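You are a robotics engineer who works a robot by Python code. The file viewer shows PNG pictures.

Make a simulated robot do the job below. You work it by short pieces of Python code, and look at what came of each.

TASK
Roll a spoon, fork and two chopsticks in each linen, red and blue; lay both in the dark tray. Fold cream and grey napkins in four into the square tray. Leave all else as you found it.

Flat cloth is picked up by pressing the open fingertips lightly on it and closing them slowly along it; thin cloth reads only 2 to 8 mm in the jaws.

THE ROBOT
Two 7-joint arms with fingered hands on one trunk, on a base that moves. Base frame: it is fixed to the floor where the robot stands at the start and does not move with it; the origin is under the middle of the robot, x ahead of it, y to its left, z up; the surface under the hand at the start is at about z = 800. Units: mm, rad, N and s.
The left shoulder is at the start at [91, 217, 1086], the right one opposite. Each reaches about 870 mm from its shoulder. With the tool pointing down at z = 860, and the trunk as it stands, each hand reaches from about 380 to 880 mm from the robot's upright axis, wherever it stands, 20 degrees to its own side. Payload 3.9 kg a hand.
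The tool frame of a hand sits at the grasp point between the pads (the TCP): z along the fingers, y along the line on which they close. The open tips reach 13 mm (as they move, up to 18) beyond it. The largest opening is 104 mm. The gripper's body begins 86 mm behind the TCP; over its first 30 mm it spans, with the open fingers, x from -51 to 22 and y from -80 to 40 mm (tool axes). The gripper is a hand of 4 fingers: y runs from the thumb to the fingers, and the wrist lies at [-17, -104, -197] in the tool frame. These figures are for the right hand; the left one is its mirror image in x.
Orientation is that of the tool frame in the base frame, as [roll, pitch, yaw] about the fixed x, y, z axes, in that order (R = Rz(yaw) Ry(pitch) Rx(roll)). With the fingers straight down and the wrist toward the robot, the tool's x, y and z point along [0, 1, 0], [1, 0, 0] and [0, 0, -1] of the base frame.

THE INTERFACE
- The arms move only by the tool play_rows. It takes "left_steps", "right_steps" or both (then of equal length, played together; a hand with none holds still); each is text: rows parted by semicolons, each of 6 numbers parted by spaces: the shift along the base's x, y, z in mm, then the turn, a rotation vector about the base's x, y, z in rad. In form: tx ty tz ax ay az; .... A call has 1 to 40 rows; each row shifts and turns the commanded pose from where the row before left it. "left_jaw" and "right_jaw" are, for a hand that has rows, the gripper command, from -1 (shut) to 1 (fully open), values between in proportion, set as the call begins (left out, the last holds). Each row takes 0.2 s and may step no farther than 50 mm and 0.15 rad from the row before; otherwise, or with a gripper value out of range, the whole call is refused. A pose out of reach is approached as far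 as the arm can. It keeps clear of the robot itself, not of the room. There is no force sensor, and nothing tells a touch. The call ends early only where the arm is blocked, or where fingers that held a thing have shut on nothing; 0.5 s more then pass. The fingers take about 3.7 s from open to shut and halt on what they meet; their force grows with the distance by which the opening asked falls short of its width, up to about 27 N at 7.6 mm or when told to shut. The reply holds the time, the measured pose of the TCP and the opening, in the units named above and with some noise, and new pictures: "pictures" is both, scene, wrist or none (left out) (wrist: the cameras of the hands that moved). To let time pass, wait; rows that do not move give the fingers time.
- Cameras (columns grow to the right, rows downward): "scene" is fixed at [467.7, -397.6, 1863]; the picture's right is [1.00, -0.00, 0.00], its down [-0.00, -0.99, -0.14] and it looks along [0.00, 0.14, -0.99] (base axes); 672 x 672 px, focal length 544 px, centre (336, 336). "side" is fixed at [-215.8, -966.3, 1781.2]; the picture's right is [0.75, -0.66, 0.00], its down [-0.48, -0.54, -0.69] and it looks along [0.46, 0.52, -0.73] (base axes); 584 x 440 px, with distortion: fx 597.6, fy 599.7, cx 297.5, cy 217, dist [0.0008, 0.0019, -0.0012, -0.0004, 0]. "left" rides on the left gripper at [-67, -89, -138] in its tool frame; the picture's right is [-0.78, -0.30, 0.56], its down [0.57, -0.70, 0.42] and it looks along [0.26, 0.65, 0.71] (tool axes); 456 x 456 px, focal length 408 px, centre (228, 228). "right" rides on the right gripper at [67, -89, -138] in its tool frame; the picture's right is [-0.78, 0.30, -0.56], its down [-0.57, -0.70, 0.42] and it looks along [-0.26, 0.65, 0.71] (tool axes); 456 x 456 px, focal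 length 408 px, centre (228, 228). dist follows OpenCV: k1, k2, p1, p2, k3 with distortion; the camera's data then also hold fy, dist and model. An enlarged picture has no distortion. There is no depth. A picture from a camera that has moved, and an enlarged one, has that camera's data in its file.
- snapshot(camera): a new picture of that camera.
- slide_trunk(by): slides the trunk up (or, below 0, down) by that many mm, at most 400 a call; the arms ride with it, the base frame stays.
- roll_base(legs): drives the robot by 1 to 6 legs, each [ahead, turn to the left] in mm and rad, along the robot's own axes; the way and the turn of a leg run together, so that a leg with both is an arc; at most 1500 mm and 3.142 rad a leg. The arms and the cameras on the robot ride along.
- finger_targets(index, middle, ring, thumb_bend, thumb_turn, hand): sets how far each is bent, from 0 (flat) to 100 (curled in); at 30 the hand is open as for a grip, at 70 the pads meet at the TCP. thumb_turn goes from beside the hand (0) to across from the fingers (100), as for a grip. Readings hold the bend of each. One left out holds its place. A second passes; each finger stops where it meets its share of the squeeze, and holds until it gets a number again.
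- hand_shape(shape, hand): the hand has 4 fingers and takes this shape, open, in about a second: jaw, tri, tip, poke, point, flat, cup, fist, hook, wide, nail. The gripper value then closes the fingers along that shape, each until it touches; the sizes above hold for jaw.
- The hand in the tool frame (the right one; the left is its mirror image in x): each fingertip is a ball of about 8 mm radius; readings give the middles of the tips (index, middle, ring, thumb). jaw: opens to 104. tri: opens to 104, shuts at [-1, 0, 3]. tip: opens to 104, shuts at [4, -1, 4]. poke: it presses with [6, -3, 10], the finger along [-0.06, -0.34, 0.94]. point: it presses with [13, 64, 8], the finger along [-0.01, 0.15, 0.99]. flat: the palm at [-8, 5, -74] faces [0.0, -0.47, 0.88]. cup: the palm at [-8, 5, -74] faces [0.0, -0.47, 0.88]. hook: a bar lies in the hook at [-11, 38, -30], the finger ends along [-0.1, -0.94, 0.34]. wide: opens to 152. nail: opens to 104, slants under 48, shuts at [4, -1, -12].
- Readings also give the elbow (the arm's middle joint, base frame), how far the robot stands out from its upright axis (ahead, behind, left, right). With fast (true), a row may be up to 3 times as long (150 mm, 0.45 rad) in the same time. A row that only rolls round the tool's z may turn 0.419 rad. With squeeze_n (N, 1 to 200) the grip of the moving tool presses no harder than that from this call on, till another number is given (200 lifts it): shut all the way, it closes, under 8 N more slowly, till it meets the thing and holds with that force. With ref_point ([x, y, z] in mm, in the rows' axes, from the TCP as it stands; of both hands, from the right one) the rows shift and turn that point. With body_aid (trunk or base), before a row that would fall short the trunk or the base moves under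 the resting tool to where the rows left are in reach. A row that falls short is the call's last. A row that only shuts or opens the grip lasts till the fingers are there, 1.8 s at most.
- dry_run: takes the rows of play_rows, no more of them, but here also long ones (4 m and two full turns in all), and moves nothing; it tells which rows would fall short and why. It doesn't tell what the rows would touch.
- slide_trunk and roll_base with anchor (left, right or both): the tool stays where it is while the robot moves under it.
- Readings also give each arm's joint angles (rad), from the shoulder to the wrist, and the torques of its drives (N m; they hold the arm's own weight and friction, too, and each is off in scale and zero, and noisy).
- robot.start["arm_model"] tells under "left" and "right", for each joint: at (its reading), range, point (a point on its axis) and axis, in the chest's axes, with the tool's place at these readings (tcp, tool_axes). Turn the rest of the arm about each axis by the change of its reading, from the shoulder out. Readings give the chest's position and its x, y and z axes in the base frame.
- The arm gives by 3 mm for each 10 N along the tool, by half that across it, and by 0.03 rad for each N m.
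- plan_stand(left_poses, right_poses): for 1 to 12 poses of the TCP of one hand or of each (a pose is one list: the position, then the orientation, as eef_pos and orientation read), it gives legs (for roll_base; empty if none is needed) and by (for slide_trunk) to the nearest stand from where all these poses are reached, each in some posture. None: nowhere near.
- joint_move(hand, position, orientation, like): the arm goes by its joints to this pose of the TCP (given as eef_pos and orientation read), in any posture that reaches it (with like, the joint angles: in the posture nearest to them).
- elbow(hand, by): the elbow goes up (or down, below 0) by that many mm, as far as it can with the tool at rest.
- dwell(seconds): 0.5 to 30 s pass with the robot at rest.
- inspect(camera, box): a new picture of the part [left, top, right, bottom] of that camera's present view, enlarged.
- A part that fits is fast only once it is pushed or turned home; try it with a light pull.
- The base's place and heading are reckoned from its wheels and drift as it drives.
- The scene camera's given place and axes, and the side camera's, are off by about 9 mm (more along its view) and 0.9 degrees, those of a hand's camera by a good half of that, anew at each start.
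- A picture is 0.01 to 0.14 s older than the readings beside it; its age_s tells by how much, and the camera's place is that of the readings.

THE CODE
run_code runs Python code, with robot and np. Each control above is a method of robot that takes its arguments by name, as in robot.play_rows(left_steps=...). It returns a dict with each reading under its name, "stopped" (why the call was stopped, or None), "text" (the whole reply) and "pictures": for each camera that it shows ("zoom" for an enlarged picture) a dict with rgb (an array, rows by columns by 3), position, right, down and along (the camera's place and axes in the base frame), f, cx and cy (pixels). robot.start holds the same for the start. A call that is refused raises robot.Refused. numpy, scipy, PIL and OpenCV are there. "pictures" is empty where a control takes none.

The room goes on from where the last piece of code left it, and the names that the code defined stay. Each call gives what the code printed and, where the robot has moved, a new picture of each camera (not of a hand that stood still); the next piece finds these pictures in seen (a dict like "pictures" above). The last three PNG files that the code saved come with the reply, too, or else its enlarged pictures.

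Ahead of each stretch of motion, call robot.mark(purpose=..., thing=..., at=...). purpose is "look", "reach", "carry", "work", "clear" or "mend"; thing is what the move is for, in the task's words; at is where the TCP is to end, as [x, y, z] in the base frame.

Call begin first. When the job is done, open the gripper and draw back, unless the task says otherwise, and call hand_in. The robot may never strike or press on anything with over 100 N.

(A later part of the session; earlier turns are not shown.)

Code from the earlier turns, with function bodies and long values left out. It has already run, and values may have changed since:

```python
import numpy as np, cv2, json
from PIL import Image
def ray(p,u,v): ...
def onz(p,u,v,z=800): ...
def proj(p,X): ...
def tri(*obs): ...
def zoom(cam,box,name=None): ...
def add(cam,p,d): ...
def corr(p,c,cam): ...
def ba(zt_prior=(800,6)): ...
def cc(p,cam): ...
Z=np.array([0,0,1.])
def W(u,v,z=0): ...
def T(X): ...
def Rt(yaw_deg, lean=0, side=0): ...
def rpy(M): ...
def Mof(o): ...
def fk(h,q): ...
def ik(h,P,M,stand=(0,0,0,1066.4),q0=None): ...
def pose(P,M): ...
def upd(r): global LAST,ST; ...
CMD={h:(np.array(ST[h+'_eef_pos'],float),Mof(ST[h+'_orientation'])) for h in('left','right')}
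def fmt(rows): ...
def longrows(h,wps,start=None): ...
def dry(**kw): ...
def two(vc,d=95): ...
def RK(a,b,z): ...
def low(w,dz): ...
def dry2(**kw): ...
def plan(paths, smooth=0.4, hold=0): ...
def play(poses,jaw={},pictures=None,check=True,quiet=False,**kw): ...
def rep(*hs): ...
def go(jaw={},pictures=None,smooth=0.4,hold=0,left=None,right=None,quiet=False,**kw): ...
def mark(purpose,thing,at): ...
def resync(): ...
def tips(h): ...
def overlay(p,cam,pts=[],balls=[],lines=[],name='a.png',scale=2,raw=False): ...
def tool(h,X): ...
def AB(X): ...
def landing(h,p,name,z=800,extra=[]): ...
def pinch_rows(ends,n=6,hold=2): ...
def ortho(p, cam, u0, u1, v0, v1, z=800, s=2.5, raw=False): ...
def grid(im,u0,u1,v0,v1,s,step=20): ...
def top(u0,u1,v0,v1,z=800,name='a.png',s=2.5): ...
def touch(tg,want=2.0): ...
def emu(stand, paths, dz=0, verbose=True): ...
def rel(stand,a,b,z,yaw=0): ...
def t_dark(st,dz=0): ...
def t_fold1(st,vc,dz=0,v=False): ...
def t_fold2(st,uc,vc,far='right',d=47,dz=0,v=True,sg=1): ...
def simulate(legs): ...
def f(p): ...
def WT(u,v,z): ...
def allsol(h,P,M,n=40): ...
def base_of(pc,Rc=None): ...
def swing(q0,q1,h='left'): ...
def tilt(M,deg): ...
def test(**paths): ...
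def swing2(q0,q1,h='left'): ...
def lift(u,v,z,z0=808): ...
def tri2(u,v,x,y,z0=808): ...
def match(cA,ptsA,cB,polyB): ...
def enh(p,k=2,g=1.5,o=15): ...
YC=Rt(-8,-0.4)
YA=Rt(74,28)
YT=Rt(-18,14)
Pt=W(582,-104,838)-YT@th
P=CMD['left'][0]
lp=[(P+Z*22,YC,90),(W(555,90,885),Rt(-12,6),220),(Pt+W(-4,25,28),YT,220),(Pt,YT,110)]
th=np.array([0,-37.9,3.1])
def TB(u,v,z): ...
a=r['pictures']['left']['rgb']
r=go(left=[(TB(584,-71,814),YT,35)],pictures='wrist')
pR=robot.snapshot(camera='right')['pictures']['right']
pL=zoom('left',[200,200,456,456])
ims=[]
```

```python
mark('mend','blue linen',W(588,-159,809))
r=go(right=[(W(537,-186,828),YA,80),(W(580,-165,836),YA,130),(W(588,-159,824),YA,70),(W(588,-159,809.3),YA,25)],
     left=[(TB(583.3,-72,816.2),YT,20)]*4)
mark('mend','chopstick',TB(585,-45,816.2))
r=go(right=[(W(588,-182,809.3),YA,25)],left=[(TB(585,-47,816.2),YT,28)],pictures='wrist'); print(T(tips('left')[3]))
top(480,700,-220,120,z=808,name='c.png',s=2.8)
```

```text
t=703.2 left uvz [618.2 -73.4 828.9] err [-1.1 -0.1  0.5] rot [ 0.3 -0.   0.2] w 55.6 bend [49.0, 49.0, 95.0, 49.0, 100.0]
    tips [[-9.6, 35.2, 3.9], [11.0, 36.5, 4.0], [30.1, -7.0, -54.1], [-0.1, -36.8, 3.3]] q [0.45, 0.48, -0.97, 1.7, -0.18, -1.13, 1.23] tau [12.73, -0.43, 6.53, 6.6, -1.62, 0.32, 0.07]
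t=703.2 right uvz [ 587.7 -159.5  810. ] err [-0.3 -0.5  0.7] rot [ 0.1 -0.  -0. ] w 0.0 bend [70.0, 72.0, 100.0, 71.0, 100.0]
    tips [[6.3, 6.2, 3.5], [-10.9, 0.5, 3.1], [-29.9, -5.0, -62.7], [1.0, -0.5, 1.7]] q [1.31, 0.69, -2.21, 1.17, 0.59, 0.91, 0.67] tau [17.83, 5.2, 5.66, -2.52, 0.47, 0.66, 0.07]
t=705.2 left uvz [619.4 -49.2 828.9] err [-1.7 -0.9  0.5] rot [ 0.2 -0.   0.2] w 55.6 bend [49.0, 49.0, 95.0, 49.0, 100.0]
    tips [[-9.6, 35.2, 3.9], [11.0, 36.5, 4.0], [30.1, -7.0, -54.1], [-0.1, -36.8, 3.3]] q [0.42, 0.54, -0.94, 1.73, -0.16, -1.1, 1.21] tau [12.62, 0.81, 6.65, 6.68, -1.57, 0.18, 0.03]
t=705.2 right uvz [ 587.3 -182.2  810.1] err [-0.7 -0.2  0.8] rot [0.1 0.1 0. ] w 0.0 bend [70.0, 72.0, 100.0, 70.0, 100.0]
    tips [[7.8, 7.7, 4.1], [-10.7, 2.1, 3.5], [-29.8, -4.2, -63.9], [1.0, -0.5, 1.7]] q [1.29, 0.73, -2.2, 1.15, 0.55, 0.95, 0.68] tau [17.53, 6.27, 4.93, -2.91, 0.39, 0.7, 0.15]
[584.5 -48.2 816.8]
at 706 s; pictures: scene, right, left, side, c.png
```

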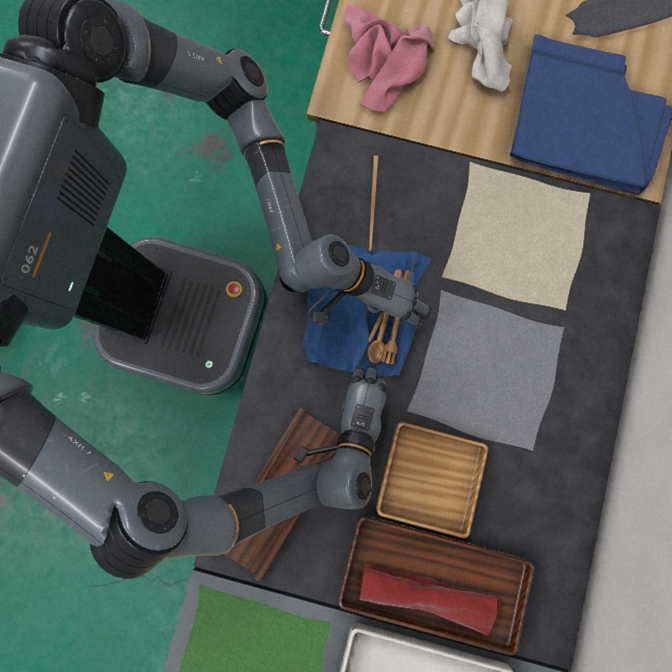

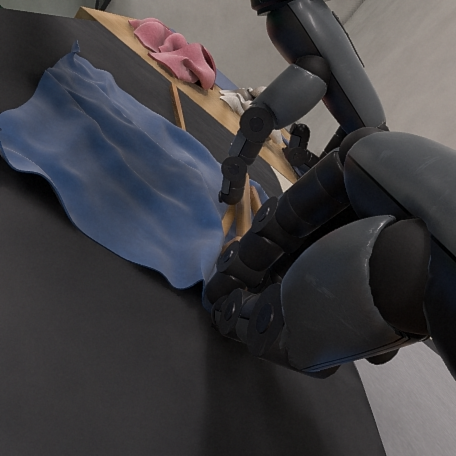

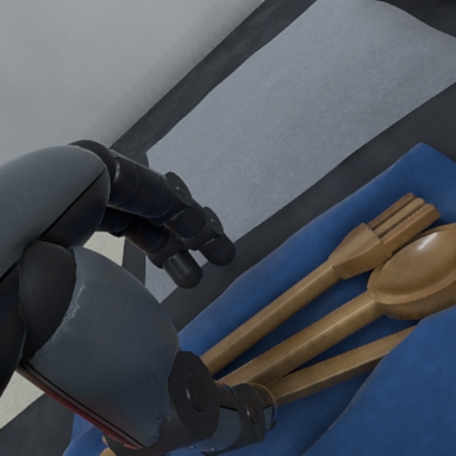

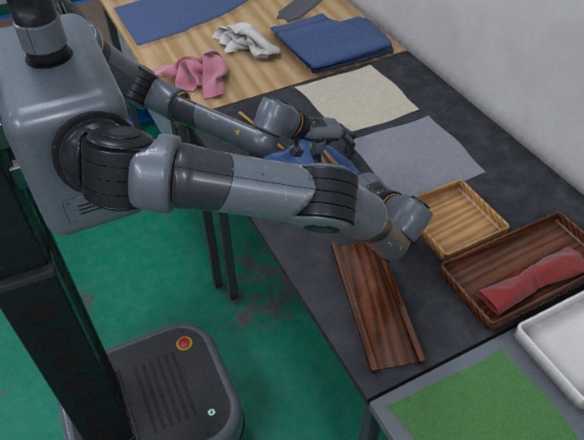

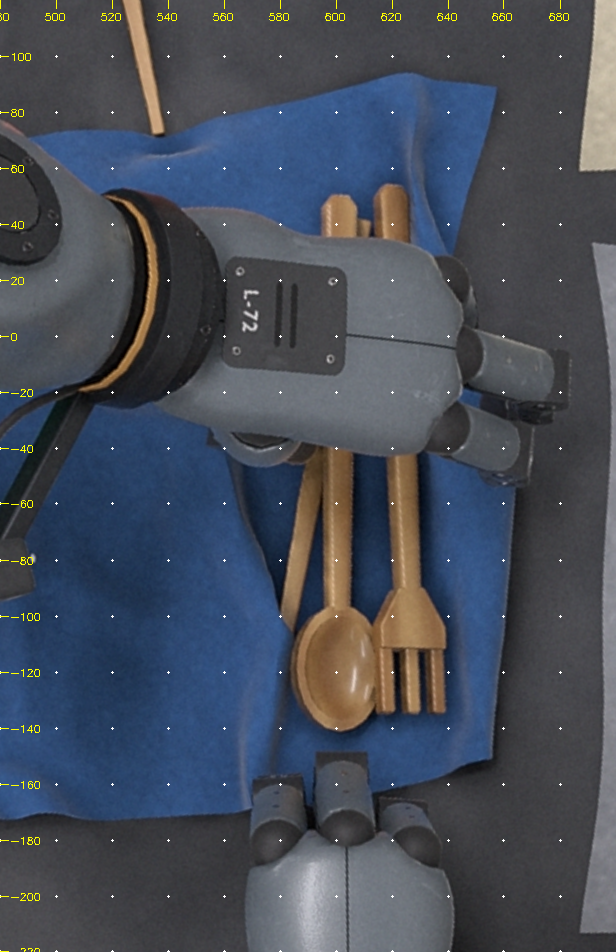

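```python
YRp=Rt(74,-0.4)
rp=[(W(586,-183,830),YA,90),(W(560,-160,845),Rt(74,10),120),(W(549,-145,835),YRp,80)]
lp=[(TB(583,-46,832),YT,60),(TB(584,-20,845),YT,80),(TB(584,-15,846),YT,60)]
if test(right=rp,left=lp):
    mark('mend','blue linen',W(549,-145,835))
    r=go(right=rp,left=lp,jaw={'right':30},pictures='wrist')
    landing('right',r['pictures']['right'],'a.png',z=802)
    top(420,700,-220,120,z=808,name='c.png',s=2.5)
```

```text
7 every row is in reach
t=712.2 left uvz [618.9 -17.2 859. ] err [-1.1 -0.9  0.8] rot [0.2 0.1 0.3] w 55.6 bend [49.0, 49.0, 95.0, 49.0, 100.0]
    tips [[-9.6, 35.2, 3.9], [11.0, 36.5, 4.0], [30.1, -7.0, -54.1], [-0.1, -36.8, 3.3]] q [0.4, 0.64, -0.88, 1.85, -0.08, -1.12, 1.16] tau [13.12, 2.08, 7.13, 6.26, -1.61, 0.23, 0.04]
t=712.2 right uvz [ 548.8 -145.6  835.8] err [-0.2 -0.6  0.8] rot [ 0.1 -0.1 -0.1] w 29.2 bend [59.0, 58.0, 95.0, 59.0, 100.0]
    tips [[9.6, 22.9, 3.5], [-11.1, 23.2, 4.4], [-30.1, -7.3, -54.2], [-0.1, -24.4, 3.1]] q [1.72, 0.68, -2.42, 1.57, 0.36, 0.44, 1.04] tau [17.04, 4.77, 5.49, -3.23, 0.35, 0.36, 0.09]
right tips uvz [[539.2224911240885, -122.68085749709931, 832.1527909052184], [559.9246297060329, -122.41363561488774, 831.2925289685762], [548.8577572401699, -169.99083419827812, 832.8367144434985]]
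at 712 s; pictures: scene, right, left, side, a.png, c.png
```

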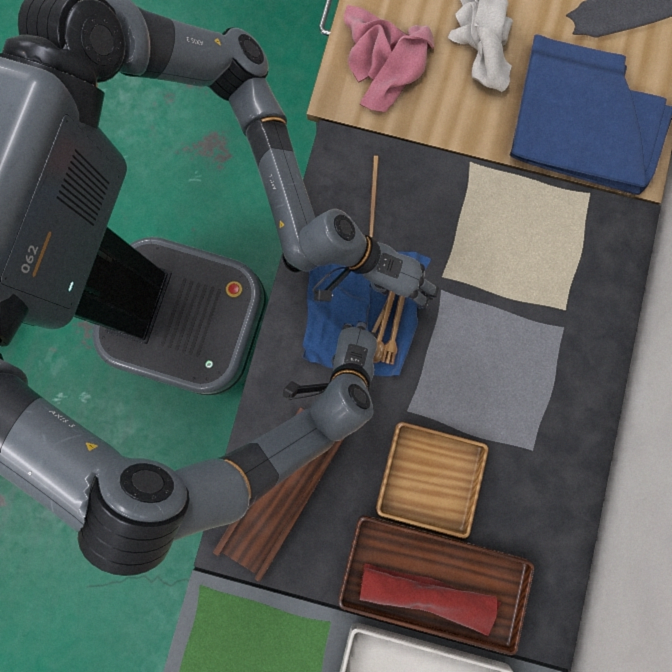

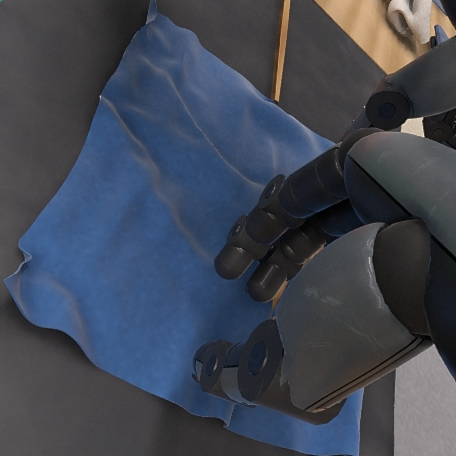

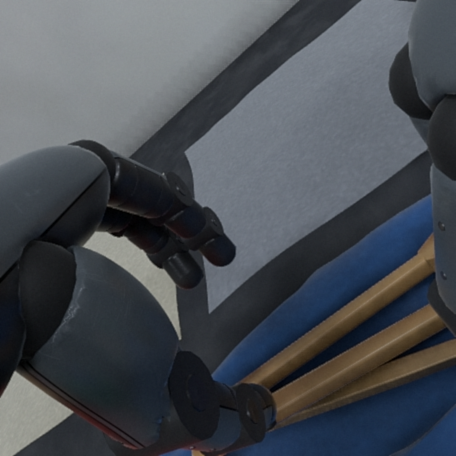

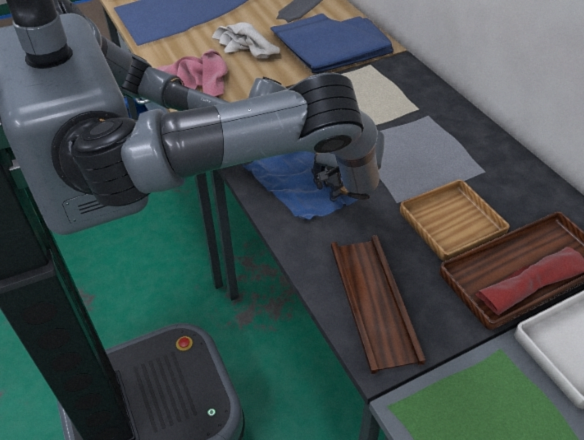

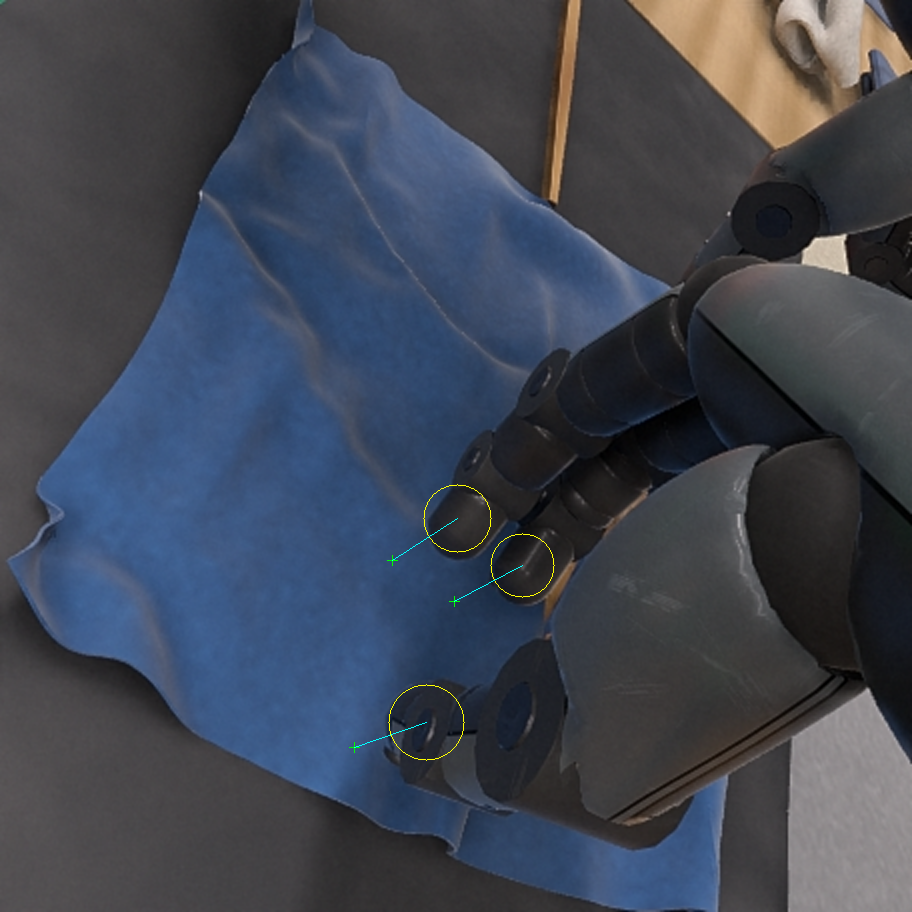

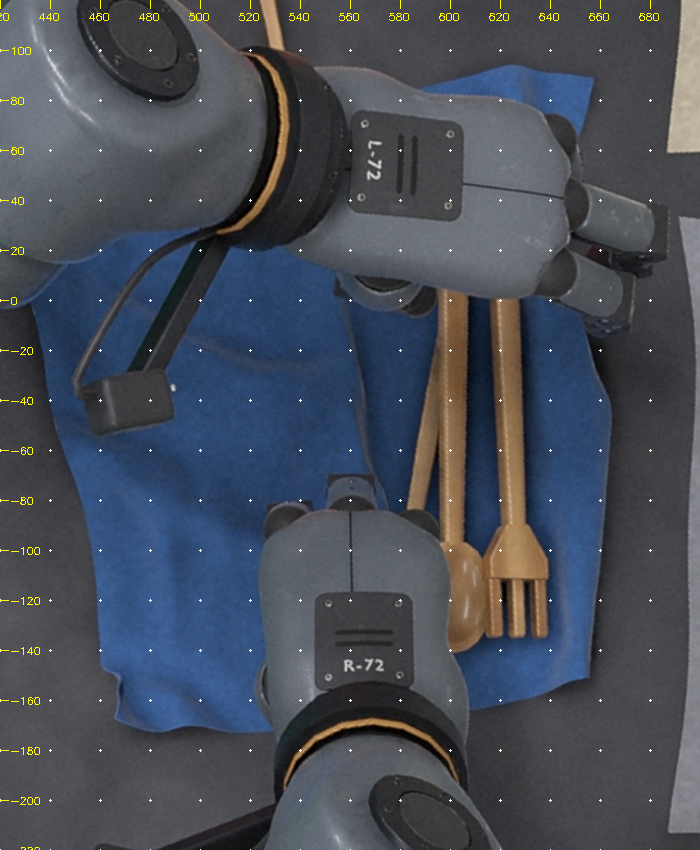

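```python
mark('mend','blue linen',W(549,-143,811))
touch({'right':(549,-143,810.5,YRp)})
r=play(pinch_rows({'right':W(0,-5,0)},n=4,hold=2),jaw={'right':0},squeeze_n=20,check=False)
mark('mend','blue linen',W(549,-182,818))
r=go(right=[(W(549,-153,817),YRp,35),(W(549,-182,818),Rt(74,24),45)],pictures='wrist')
top(420,700,-220,120,z=808,name='c.png',s=2.5)
```

```text
give {'right': 1.1} {'right': 810.5}
give {'right': 2.3} {'right': 809.1}
t=715.9 right uvz [ 549.2 -147.2  812.1] err [0.2 0.8 3. ] rot [ 0.2 -0.2  0. ] w 0.0 bend [69.0, 71.0, 95.0, 70.0, 100.0]
    tips [[7.1, 4.0, 3.7], [-11.1, 1.7, 4.1], [-30.1, -7.3, -54.2], [0.1, -9.9, 3.7]] q [1.66, 0.65, -2.4, 1.52, 0.37, 0.43, 1.01] tau [14.98, 3.91, 3.72, -2.36, 0.1, 0.18, 0.06]
t=718.0 right uvz [ 548.6 -182.3  818.1] err [-0.4 -0.3  0.1] rot [-0.  -0.1 -0. ] w 0.0 bend [70.0, 71.0, 100.0, 70.0, 100.0]
    tips [[7.5, 2.9, 3.5], [-11.5, 1.1, 3.8], [-30.0, -5.4, -64.7], [-0.6, -8.5, 3.9]] q [1.34, 0.87, -2.17, 1.43, 0.46, 0.76, 0.66] tau [17.29, 4.69, 6.14, -1.51, 0.22, 0.71, 0.13]
at 718 s; pictures: scene, right, side, c.png
```

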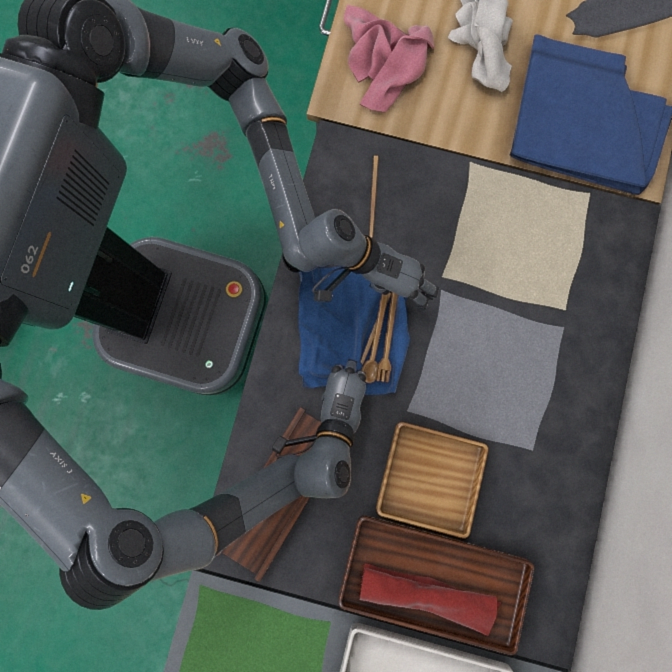

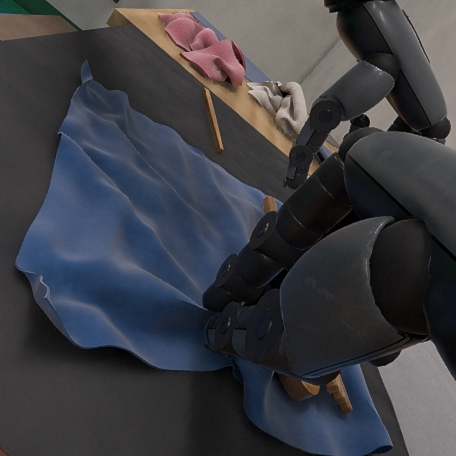

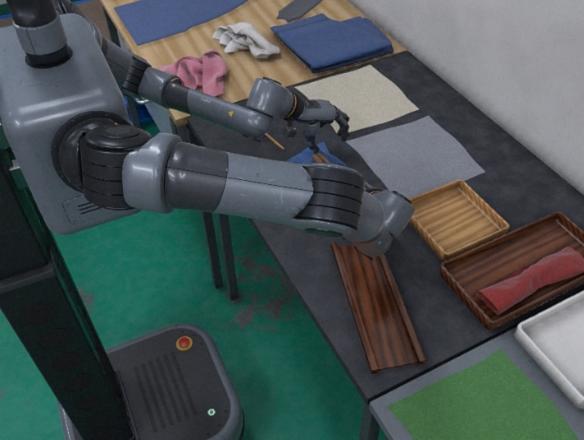

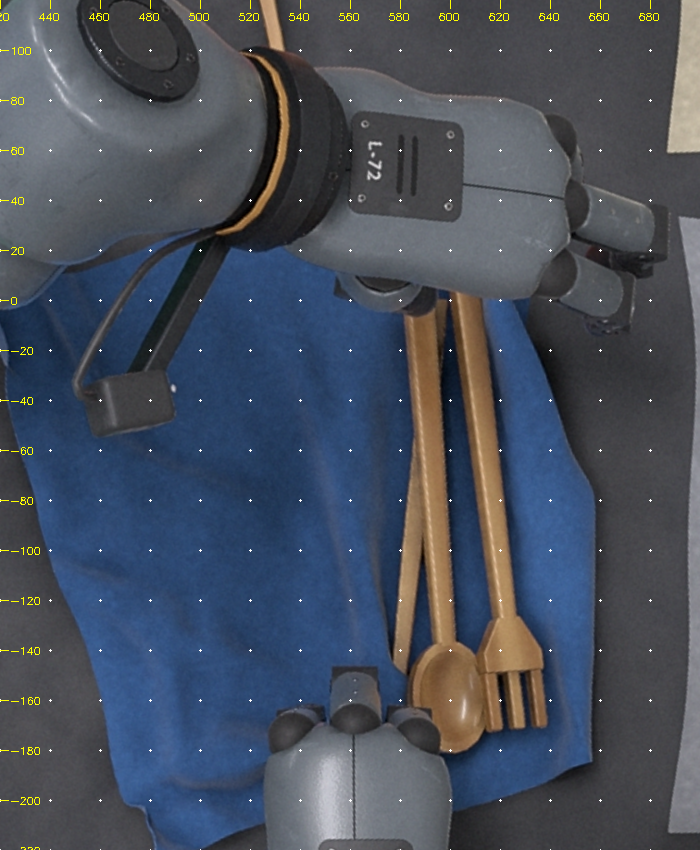

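```python
th=np.array([-0.1,-36.8,3.3])
lp=[(TB(582,-95,843),YT,160),(TB(582,-113,829),YT,70)]
if test(left=lp):
    mark('mend','chopstick',lp[-1][0])
    r=go(left=lp,pictures='wrist')
    landing('left',r['pictures']['left'],'a.png',z=810)
    pL=zoom('left',[200,200,456,456]); ims=[]
    for z in (810,816):
        im,_,_=ortho(pL,'left',550,650,-180,-70,z,5); ims.append(grid(im,550,650,-180,-70,5))
    Image.fromarray(np.hstack(ims)).save('c.png')
```

```text
7 every row is in reach
t=724.8 left uvz [ 615.8 -114.6  841.5] err [-1.  -0.5  0.4] rot [ 0.3 -0.1  0.2] w 55.6 bend [49.0, 49.0, 95.0, 49.0, 100.0]
    tips [[-9.6, 35.2, 3.9], [11.0, 36.5, 4.0], [30.1, -7.0, -54.1], [-0.1, -36.8, 3.3]] q [0.51, 0.4, -1.01, 1.66, -0.19, -1.2, 1.25] tau [14.08, -1.89, 6.5, 6.3, -1.49, 0.33, 0.04]
left tips uvz [[650.6188674506292, -125.28094126980245, 846.2622749473262], [652.5324126732702, -104.73115325781998, 846.5856282270178], [580.975767593215, -113.56380461128033, 829.3165571762863]]
at 726 s; pictures: scene, left, side, a.png, c.png
```

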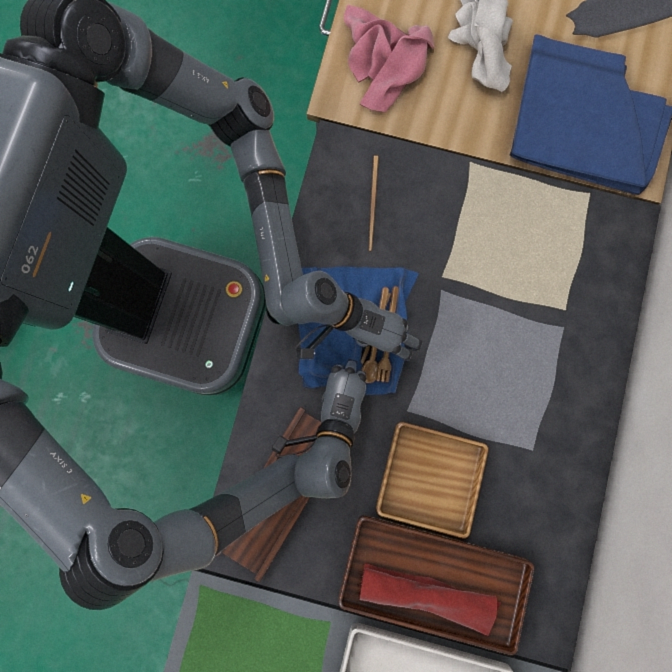

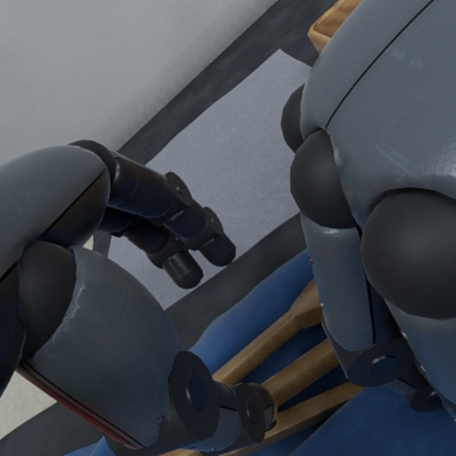

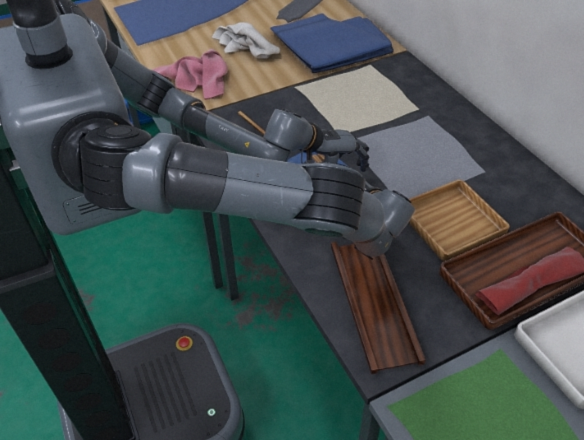

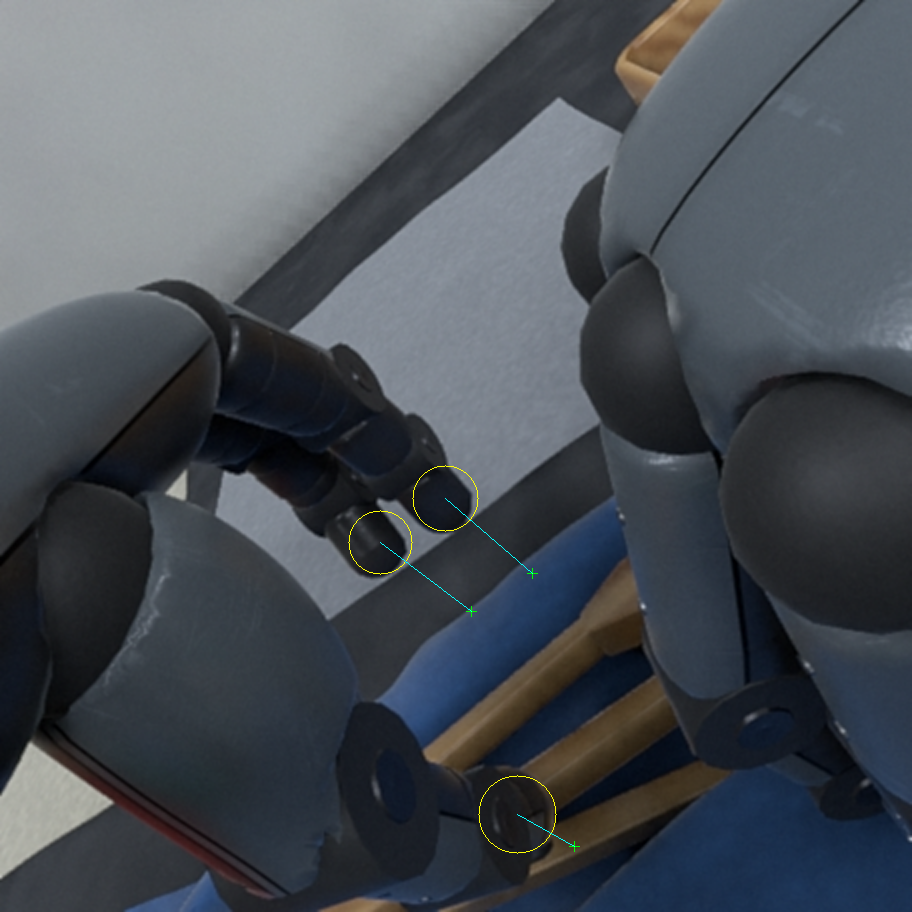

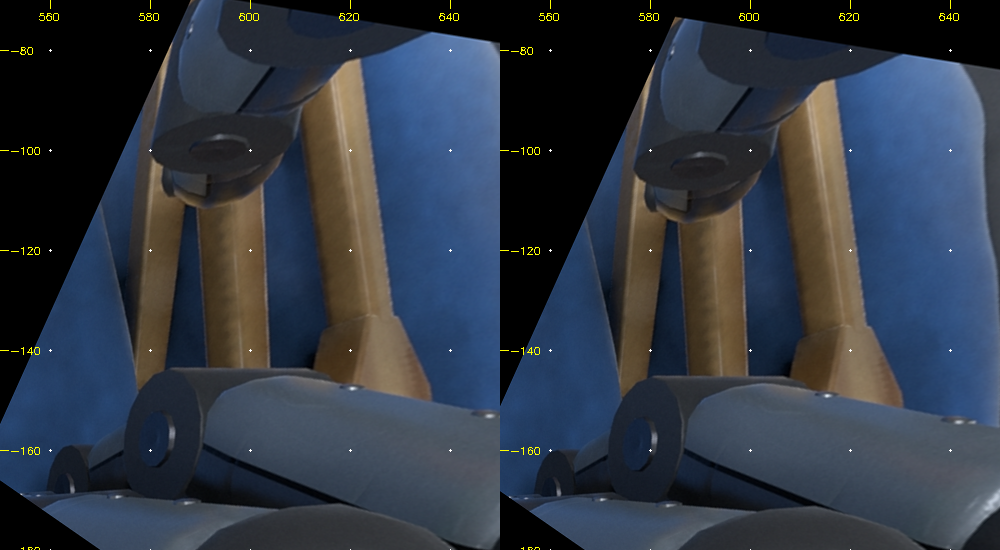

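```python
mark('mend','chopstick',TB(576,-61,815.2))
r=go(left=[(TB(581.8,-116,815.2),YT,22)]); print(T(tips('left')[3]))
r=go(left=[(TB(577,-61,815.2),YT,35)],pictures='wrist'); print(T(tips('left')[3])); rep('right')
top(420,700,-220,120,z=808,name='c.png',s=2.5)
```

```text
t=727.6 left uvz [ 614.7 -117.9  828.4] err [-2.  -0.8  1.1] rot [ 0.3 -0.1  0.2] w 55.2 bend [49.0, 49.0, 95.0, 50.0, 100.0]
    tips [[-9.6, 35.2, 3.9], [11.0, 36.5, 4.0], [30.1, -7.0, -54.1], [-0.3, -36.0, 3.4]] q [0.5, 0.38, -1.02, 1.62, -0.22, -1.18, 1.26] tau [12.41, -0.8, 5.92, 6.78, -1.34, 0.11, 0.0]
[ 580.6 -117.1  816.3]
t=730.4 left uvz [610.2 -62.1 827.5] err [-1.7 -0.   0.2] rot [ 0.2 -0.   0.2] w 55.6 bend [49.0, 49.0, 95.0, 49.0, 100.0]
    tips [[-9.6, 35.2, 3.9], [11.0, 36.5, 4.0], [30.1, -7.0, -54.1], [0.1, -37.1, 3.1]] q [0.43, 0.53, -0.98, 1.74, -0.18, -1.12, 1.24] tau [12.44, 0.58, 6.56, 6.88, -1.64, 0.25, 0.05]
[574.9 -60.9 815.5]
t=730.4 right uvz [ 548.8 -182.1  819. ] err [-0.2 -0.1  1. ] rot [-0.1 -0.1 -0. ] w 0.0 bend [70.0, 71.0, 100.0, 70.0, 100.0]
    tips [[7.5, 2.9, 3.5], [-10.6, 1.5, 3.9], [-30.0, -5.4, -64.7], [-0.6, -8.5, 3.9]] q [1.34, 0.87, -2.17, 1.43, 0.46, 0.75, 0.67] tau [16.96, 5.45, 6.19, -1.64, 0.35, 0.72, 0.16]
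at 731 s; pictures: scene, left, side, c.png
```

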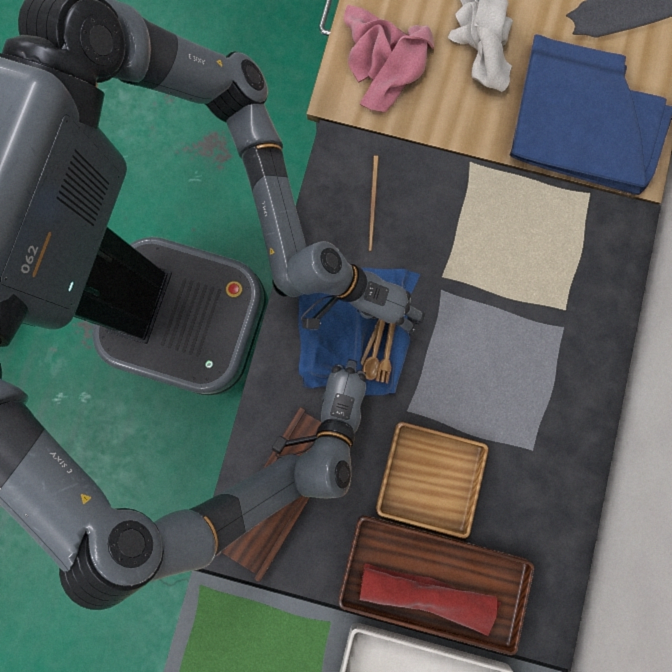

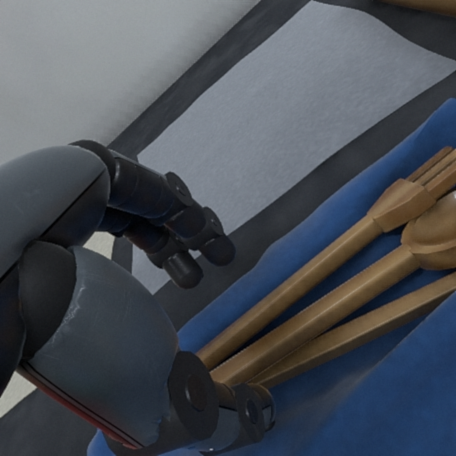

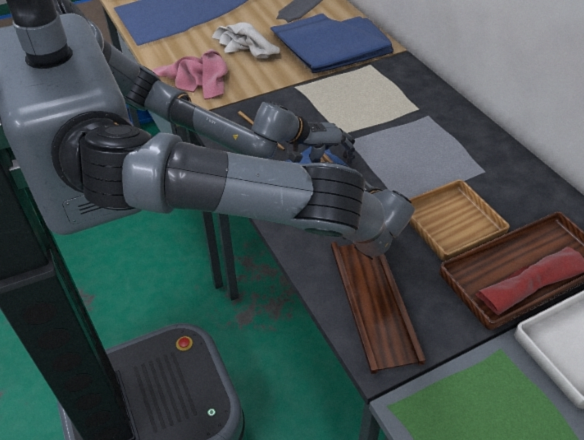

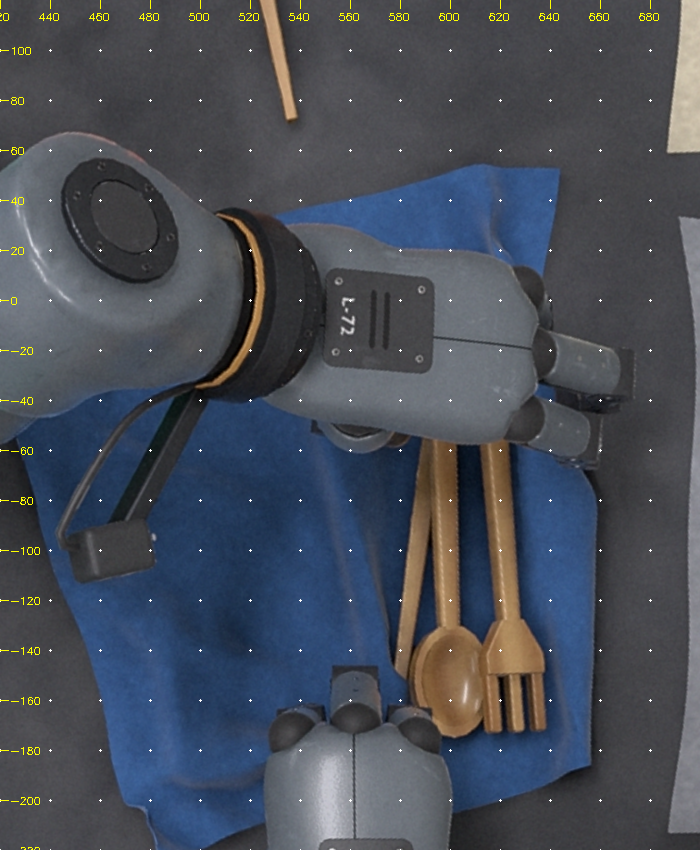

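```python
mark('mend','chopstick',TB(584,-119,812.5))
r=go(left=[(TB(576,-66,826),YT,70),(TB(584.3,-117,827),YT,110),(TB(584.8,-119,821),YT,40)],pictures='wrist'); print(T(tips('left')[3]))
pL=zoom('left',[200,200,456,456]); ims=[]
for z in (807.5,813):
    im,_,_=ortho(pL,'left',560,620,-160,-95,z,8); ims.append(grid(im,560,620,-160,-95,8))
Image.fromarray(np.hstack(ims)).save('c.png')
```

```text
t=732.9 left uvz [ 618.8 -120.9  833.4] err [-0.9 -0.8  0.3] rot [ 0.3 -0.1  0.2] w 55.6 bend [49.0, 49.0, 95.0, 49.0, 100.0]
    tips [[-9.6, 35.2, 3.9], [11.0, 36.5, 4.0], [30.1, -7.0, -54.1], [0.1, -37.1, 3.1]] q [0.52, 0.38, -1.03, 1.61, -0.2, -1.18, 1.26] tau [13.01, -1.28, 6.43, 6.86, -1.66, 0.24, 0.06]
[ 583.6 -119.7  821.3]
at 733 s; pictures: scene, left, side, c.png
```

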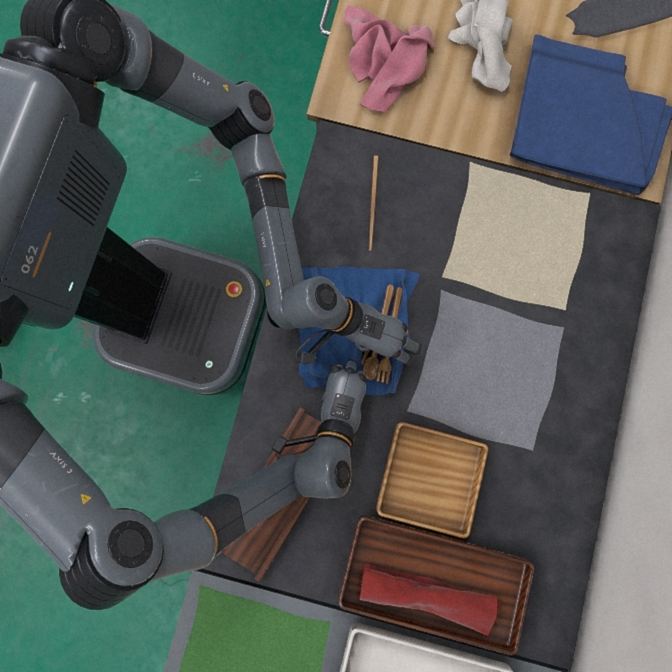

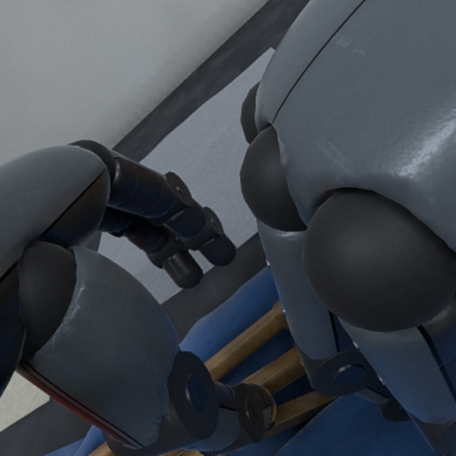

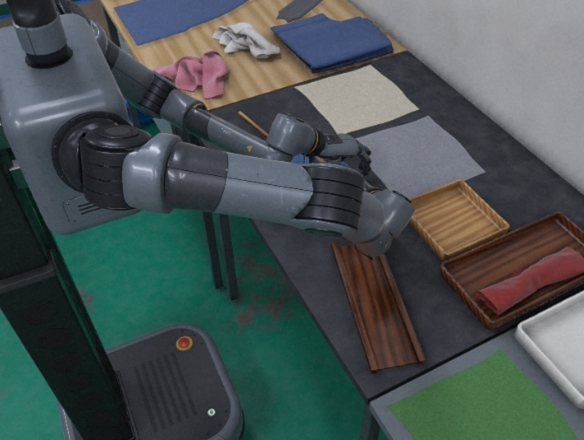

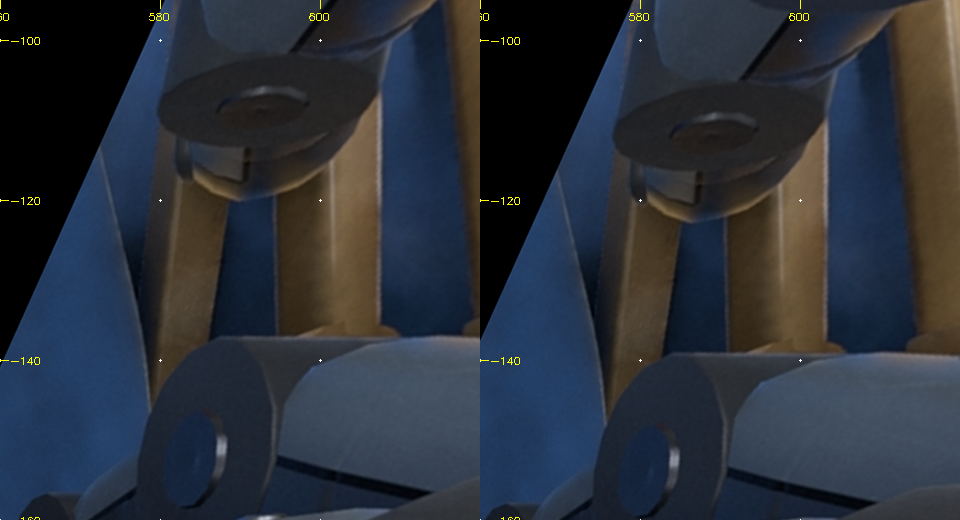

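```python
r=go(left=[(TB(585,-119,812.7),YT,20)],pictures='wrist'); print(T(tips('left')[3])); a=r['pictures']['left']['rgb']
mark('mend','chopstick',TB(586,-84,812.7))
r=go(left=[(TB(586.5,-84,812.7),YT,30)],pictures='wrist'); print(T(tips('left')[3])); rep('right')
Image.fromarray(np.hstack([a,r['pictures']['left']['rgb']])).resize((1368,684)).save('a.png')
top(520,700,-220,120,z=808,name='c.png',s=2.5)
```

```text
t=739.2 left uvz [ 617.7 -121.   827.2] err [-2.2 -0.9  2.4] rot [ 0.3 -0.   0.2] w 56.4 bend [49.0, 49.0, 95.0, 47.0, 100.0]
    tips [[-9.6, 35.2, 3.9], [11.0, 36.5, 4.0], [30.1, -7.0, -54.1], [-0.4, -36.9, 2.8]] q [0.52, 0.38, -1.03, 1.6, -0.21, -1.17, 1.27] tau [12.02, -0.8, 5.19, 5.62, -1.17, 0.12, -0.05]
[ 582.6 -120.3  815.5]
t=741.5 left uvz [619.8 -86.  825.1] err [-1.6 -0.9  0.3] rot [ 0.2 -0.1  0.2] w 56.8 bend [49.0, 49.0, 95.0, 47.0, 100.0]
    tips [[-9.6, 35.2, 3.9], [11.0, 36.5, 4.0], [30.1, -7.0, -54.1], [0.0, -36.6, 3.1]] q [0.47, 0.46, -0.99, 1.66, -0.19, -1.13, 1.25] tau [13.19, -0.31, 6.19, 6.55, -1.48, 0.25, 0.01]
[585.1 -84.9 813.2]
t=741.5 right uvz [ 548.8 -182.1  819. ] err [-0.2 -0.1  1. ] rot [-0.1 -0.1 -0. ] w 0.0 bend [70.0, 71.0, 100.0, 70.0, 100.0]
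    tips [[7.5, 2.9, 3.5], [-11.6, 1.5, 5.2], [-30.0, -5.4, -64.7], [-0.6, -8.5, 3.9]] q [1.34, 0.87, -2.17, 1.43, 0.46, 0.75, 0.67] tau [16.81, 5.17, 6.39, -1.48, 0.32, 0.74, 0.15]
at 742 s; pictures: scene, left, side, a.png, c.png
```

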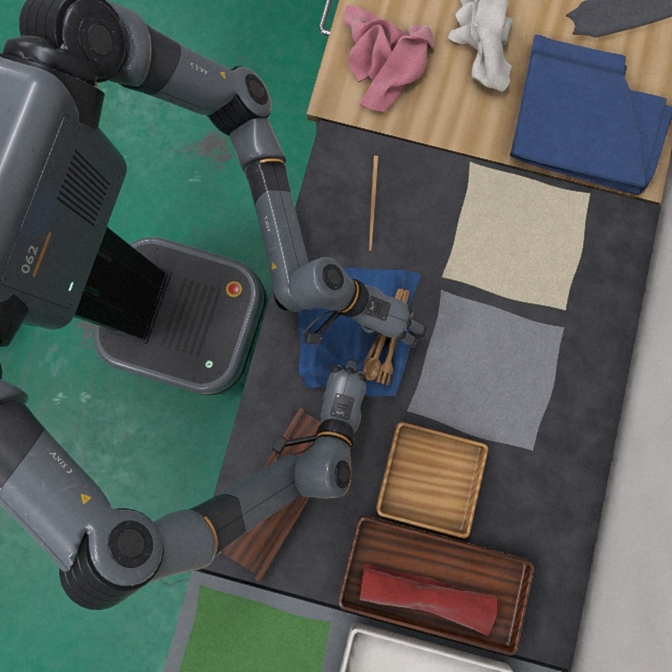

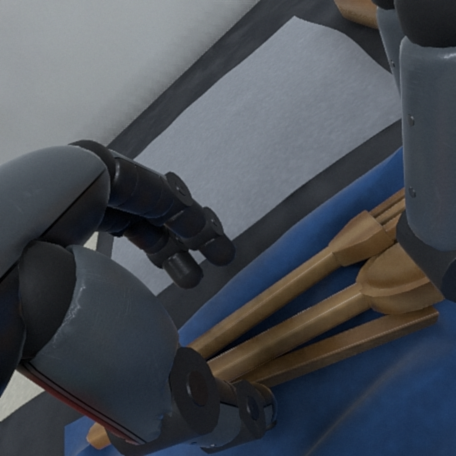

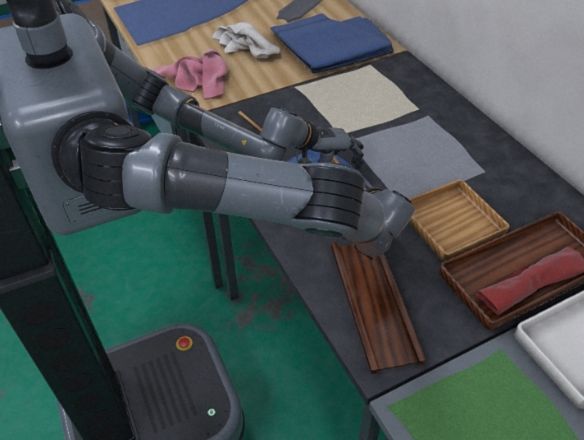

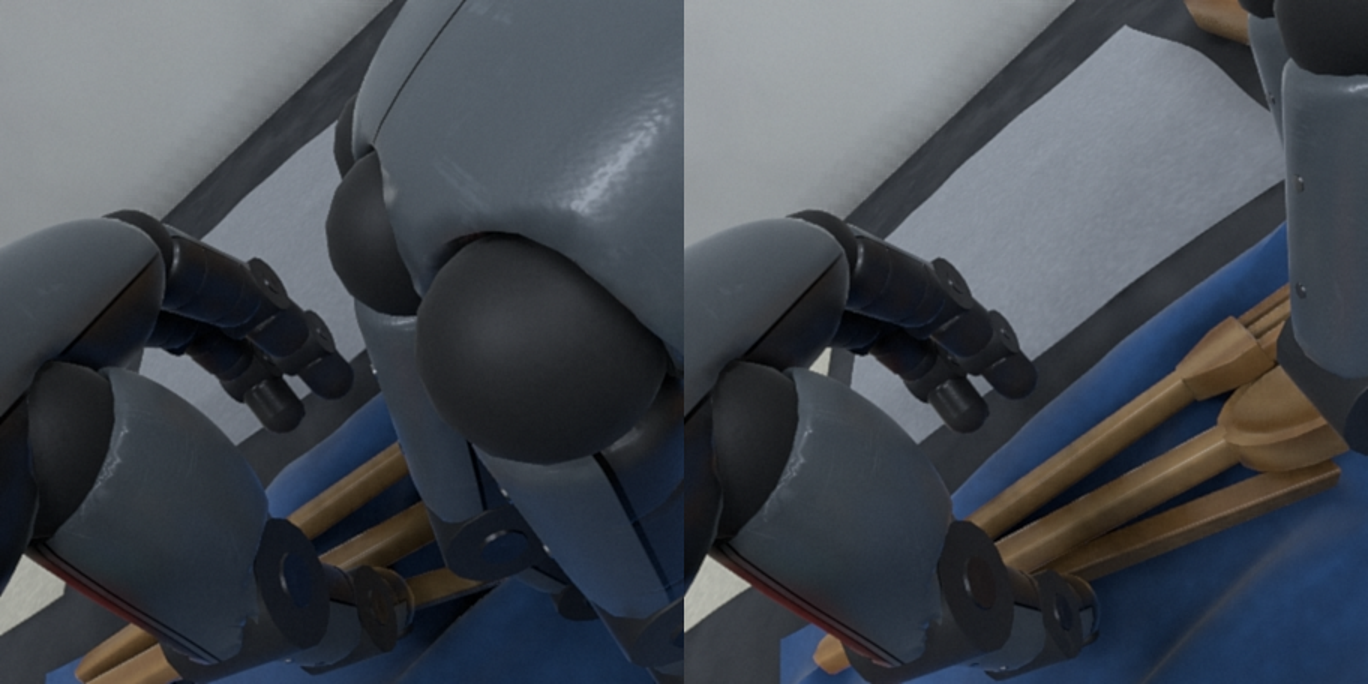

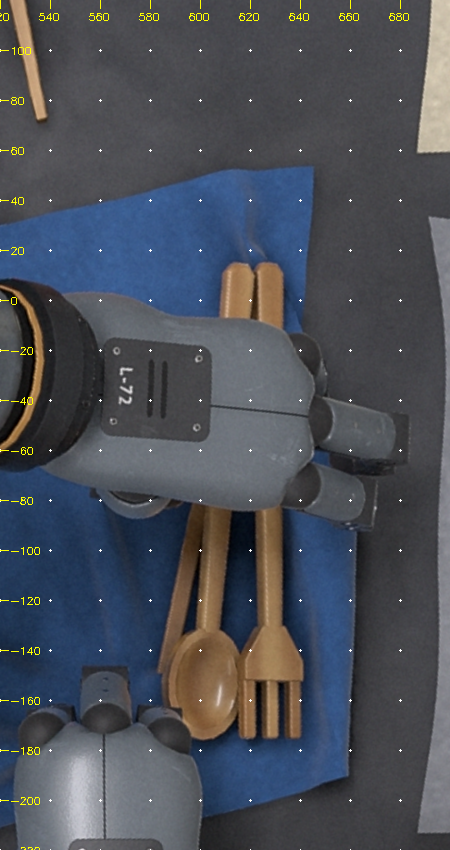

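```python
pL=zoom('left',[330,250,456,376]); Image.fromarray(enh(pL,2,1.6,5)).save('a.png')
pR=robot.snapshot(camera='right')['pictures']['right']; Image.fromarray(enh(pR,2,1.5,5)).save('b.png')
im,_,_=top(540,680,-215,-70,z=808,name='c.png',s=6)
Image.fromarray(grid(np.clip((im.astype(float)-10)*1.4,0,255).astype(np.uint8),540,680,-215,-70,6)).save('c.png')
```

```text
at 743 s; pictures: a.png, b.png, c.png
```

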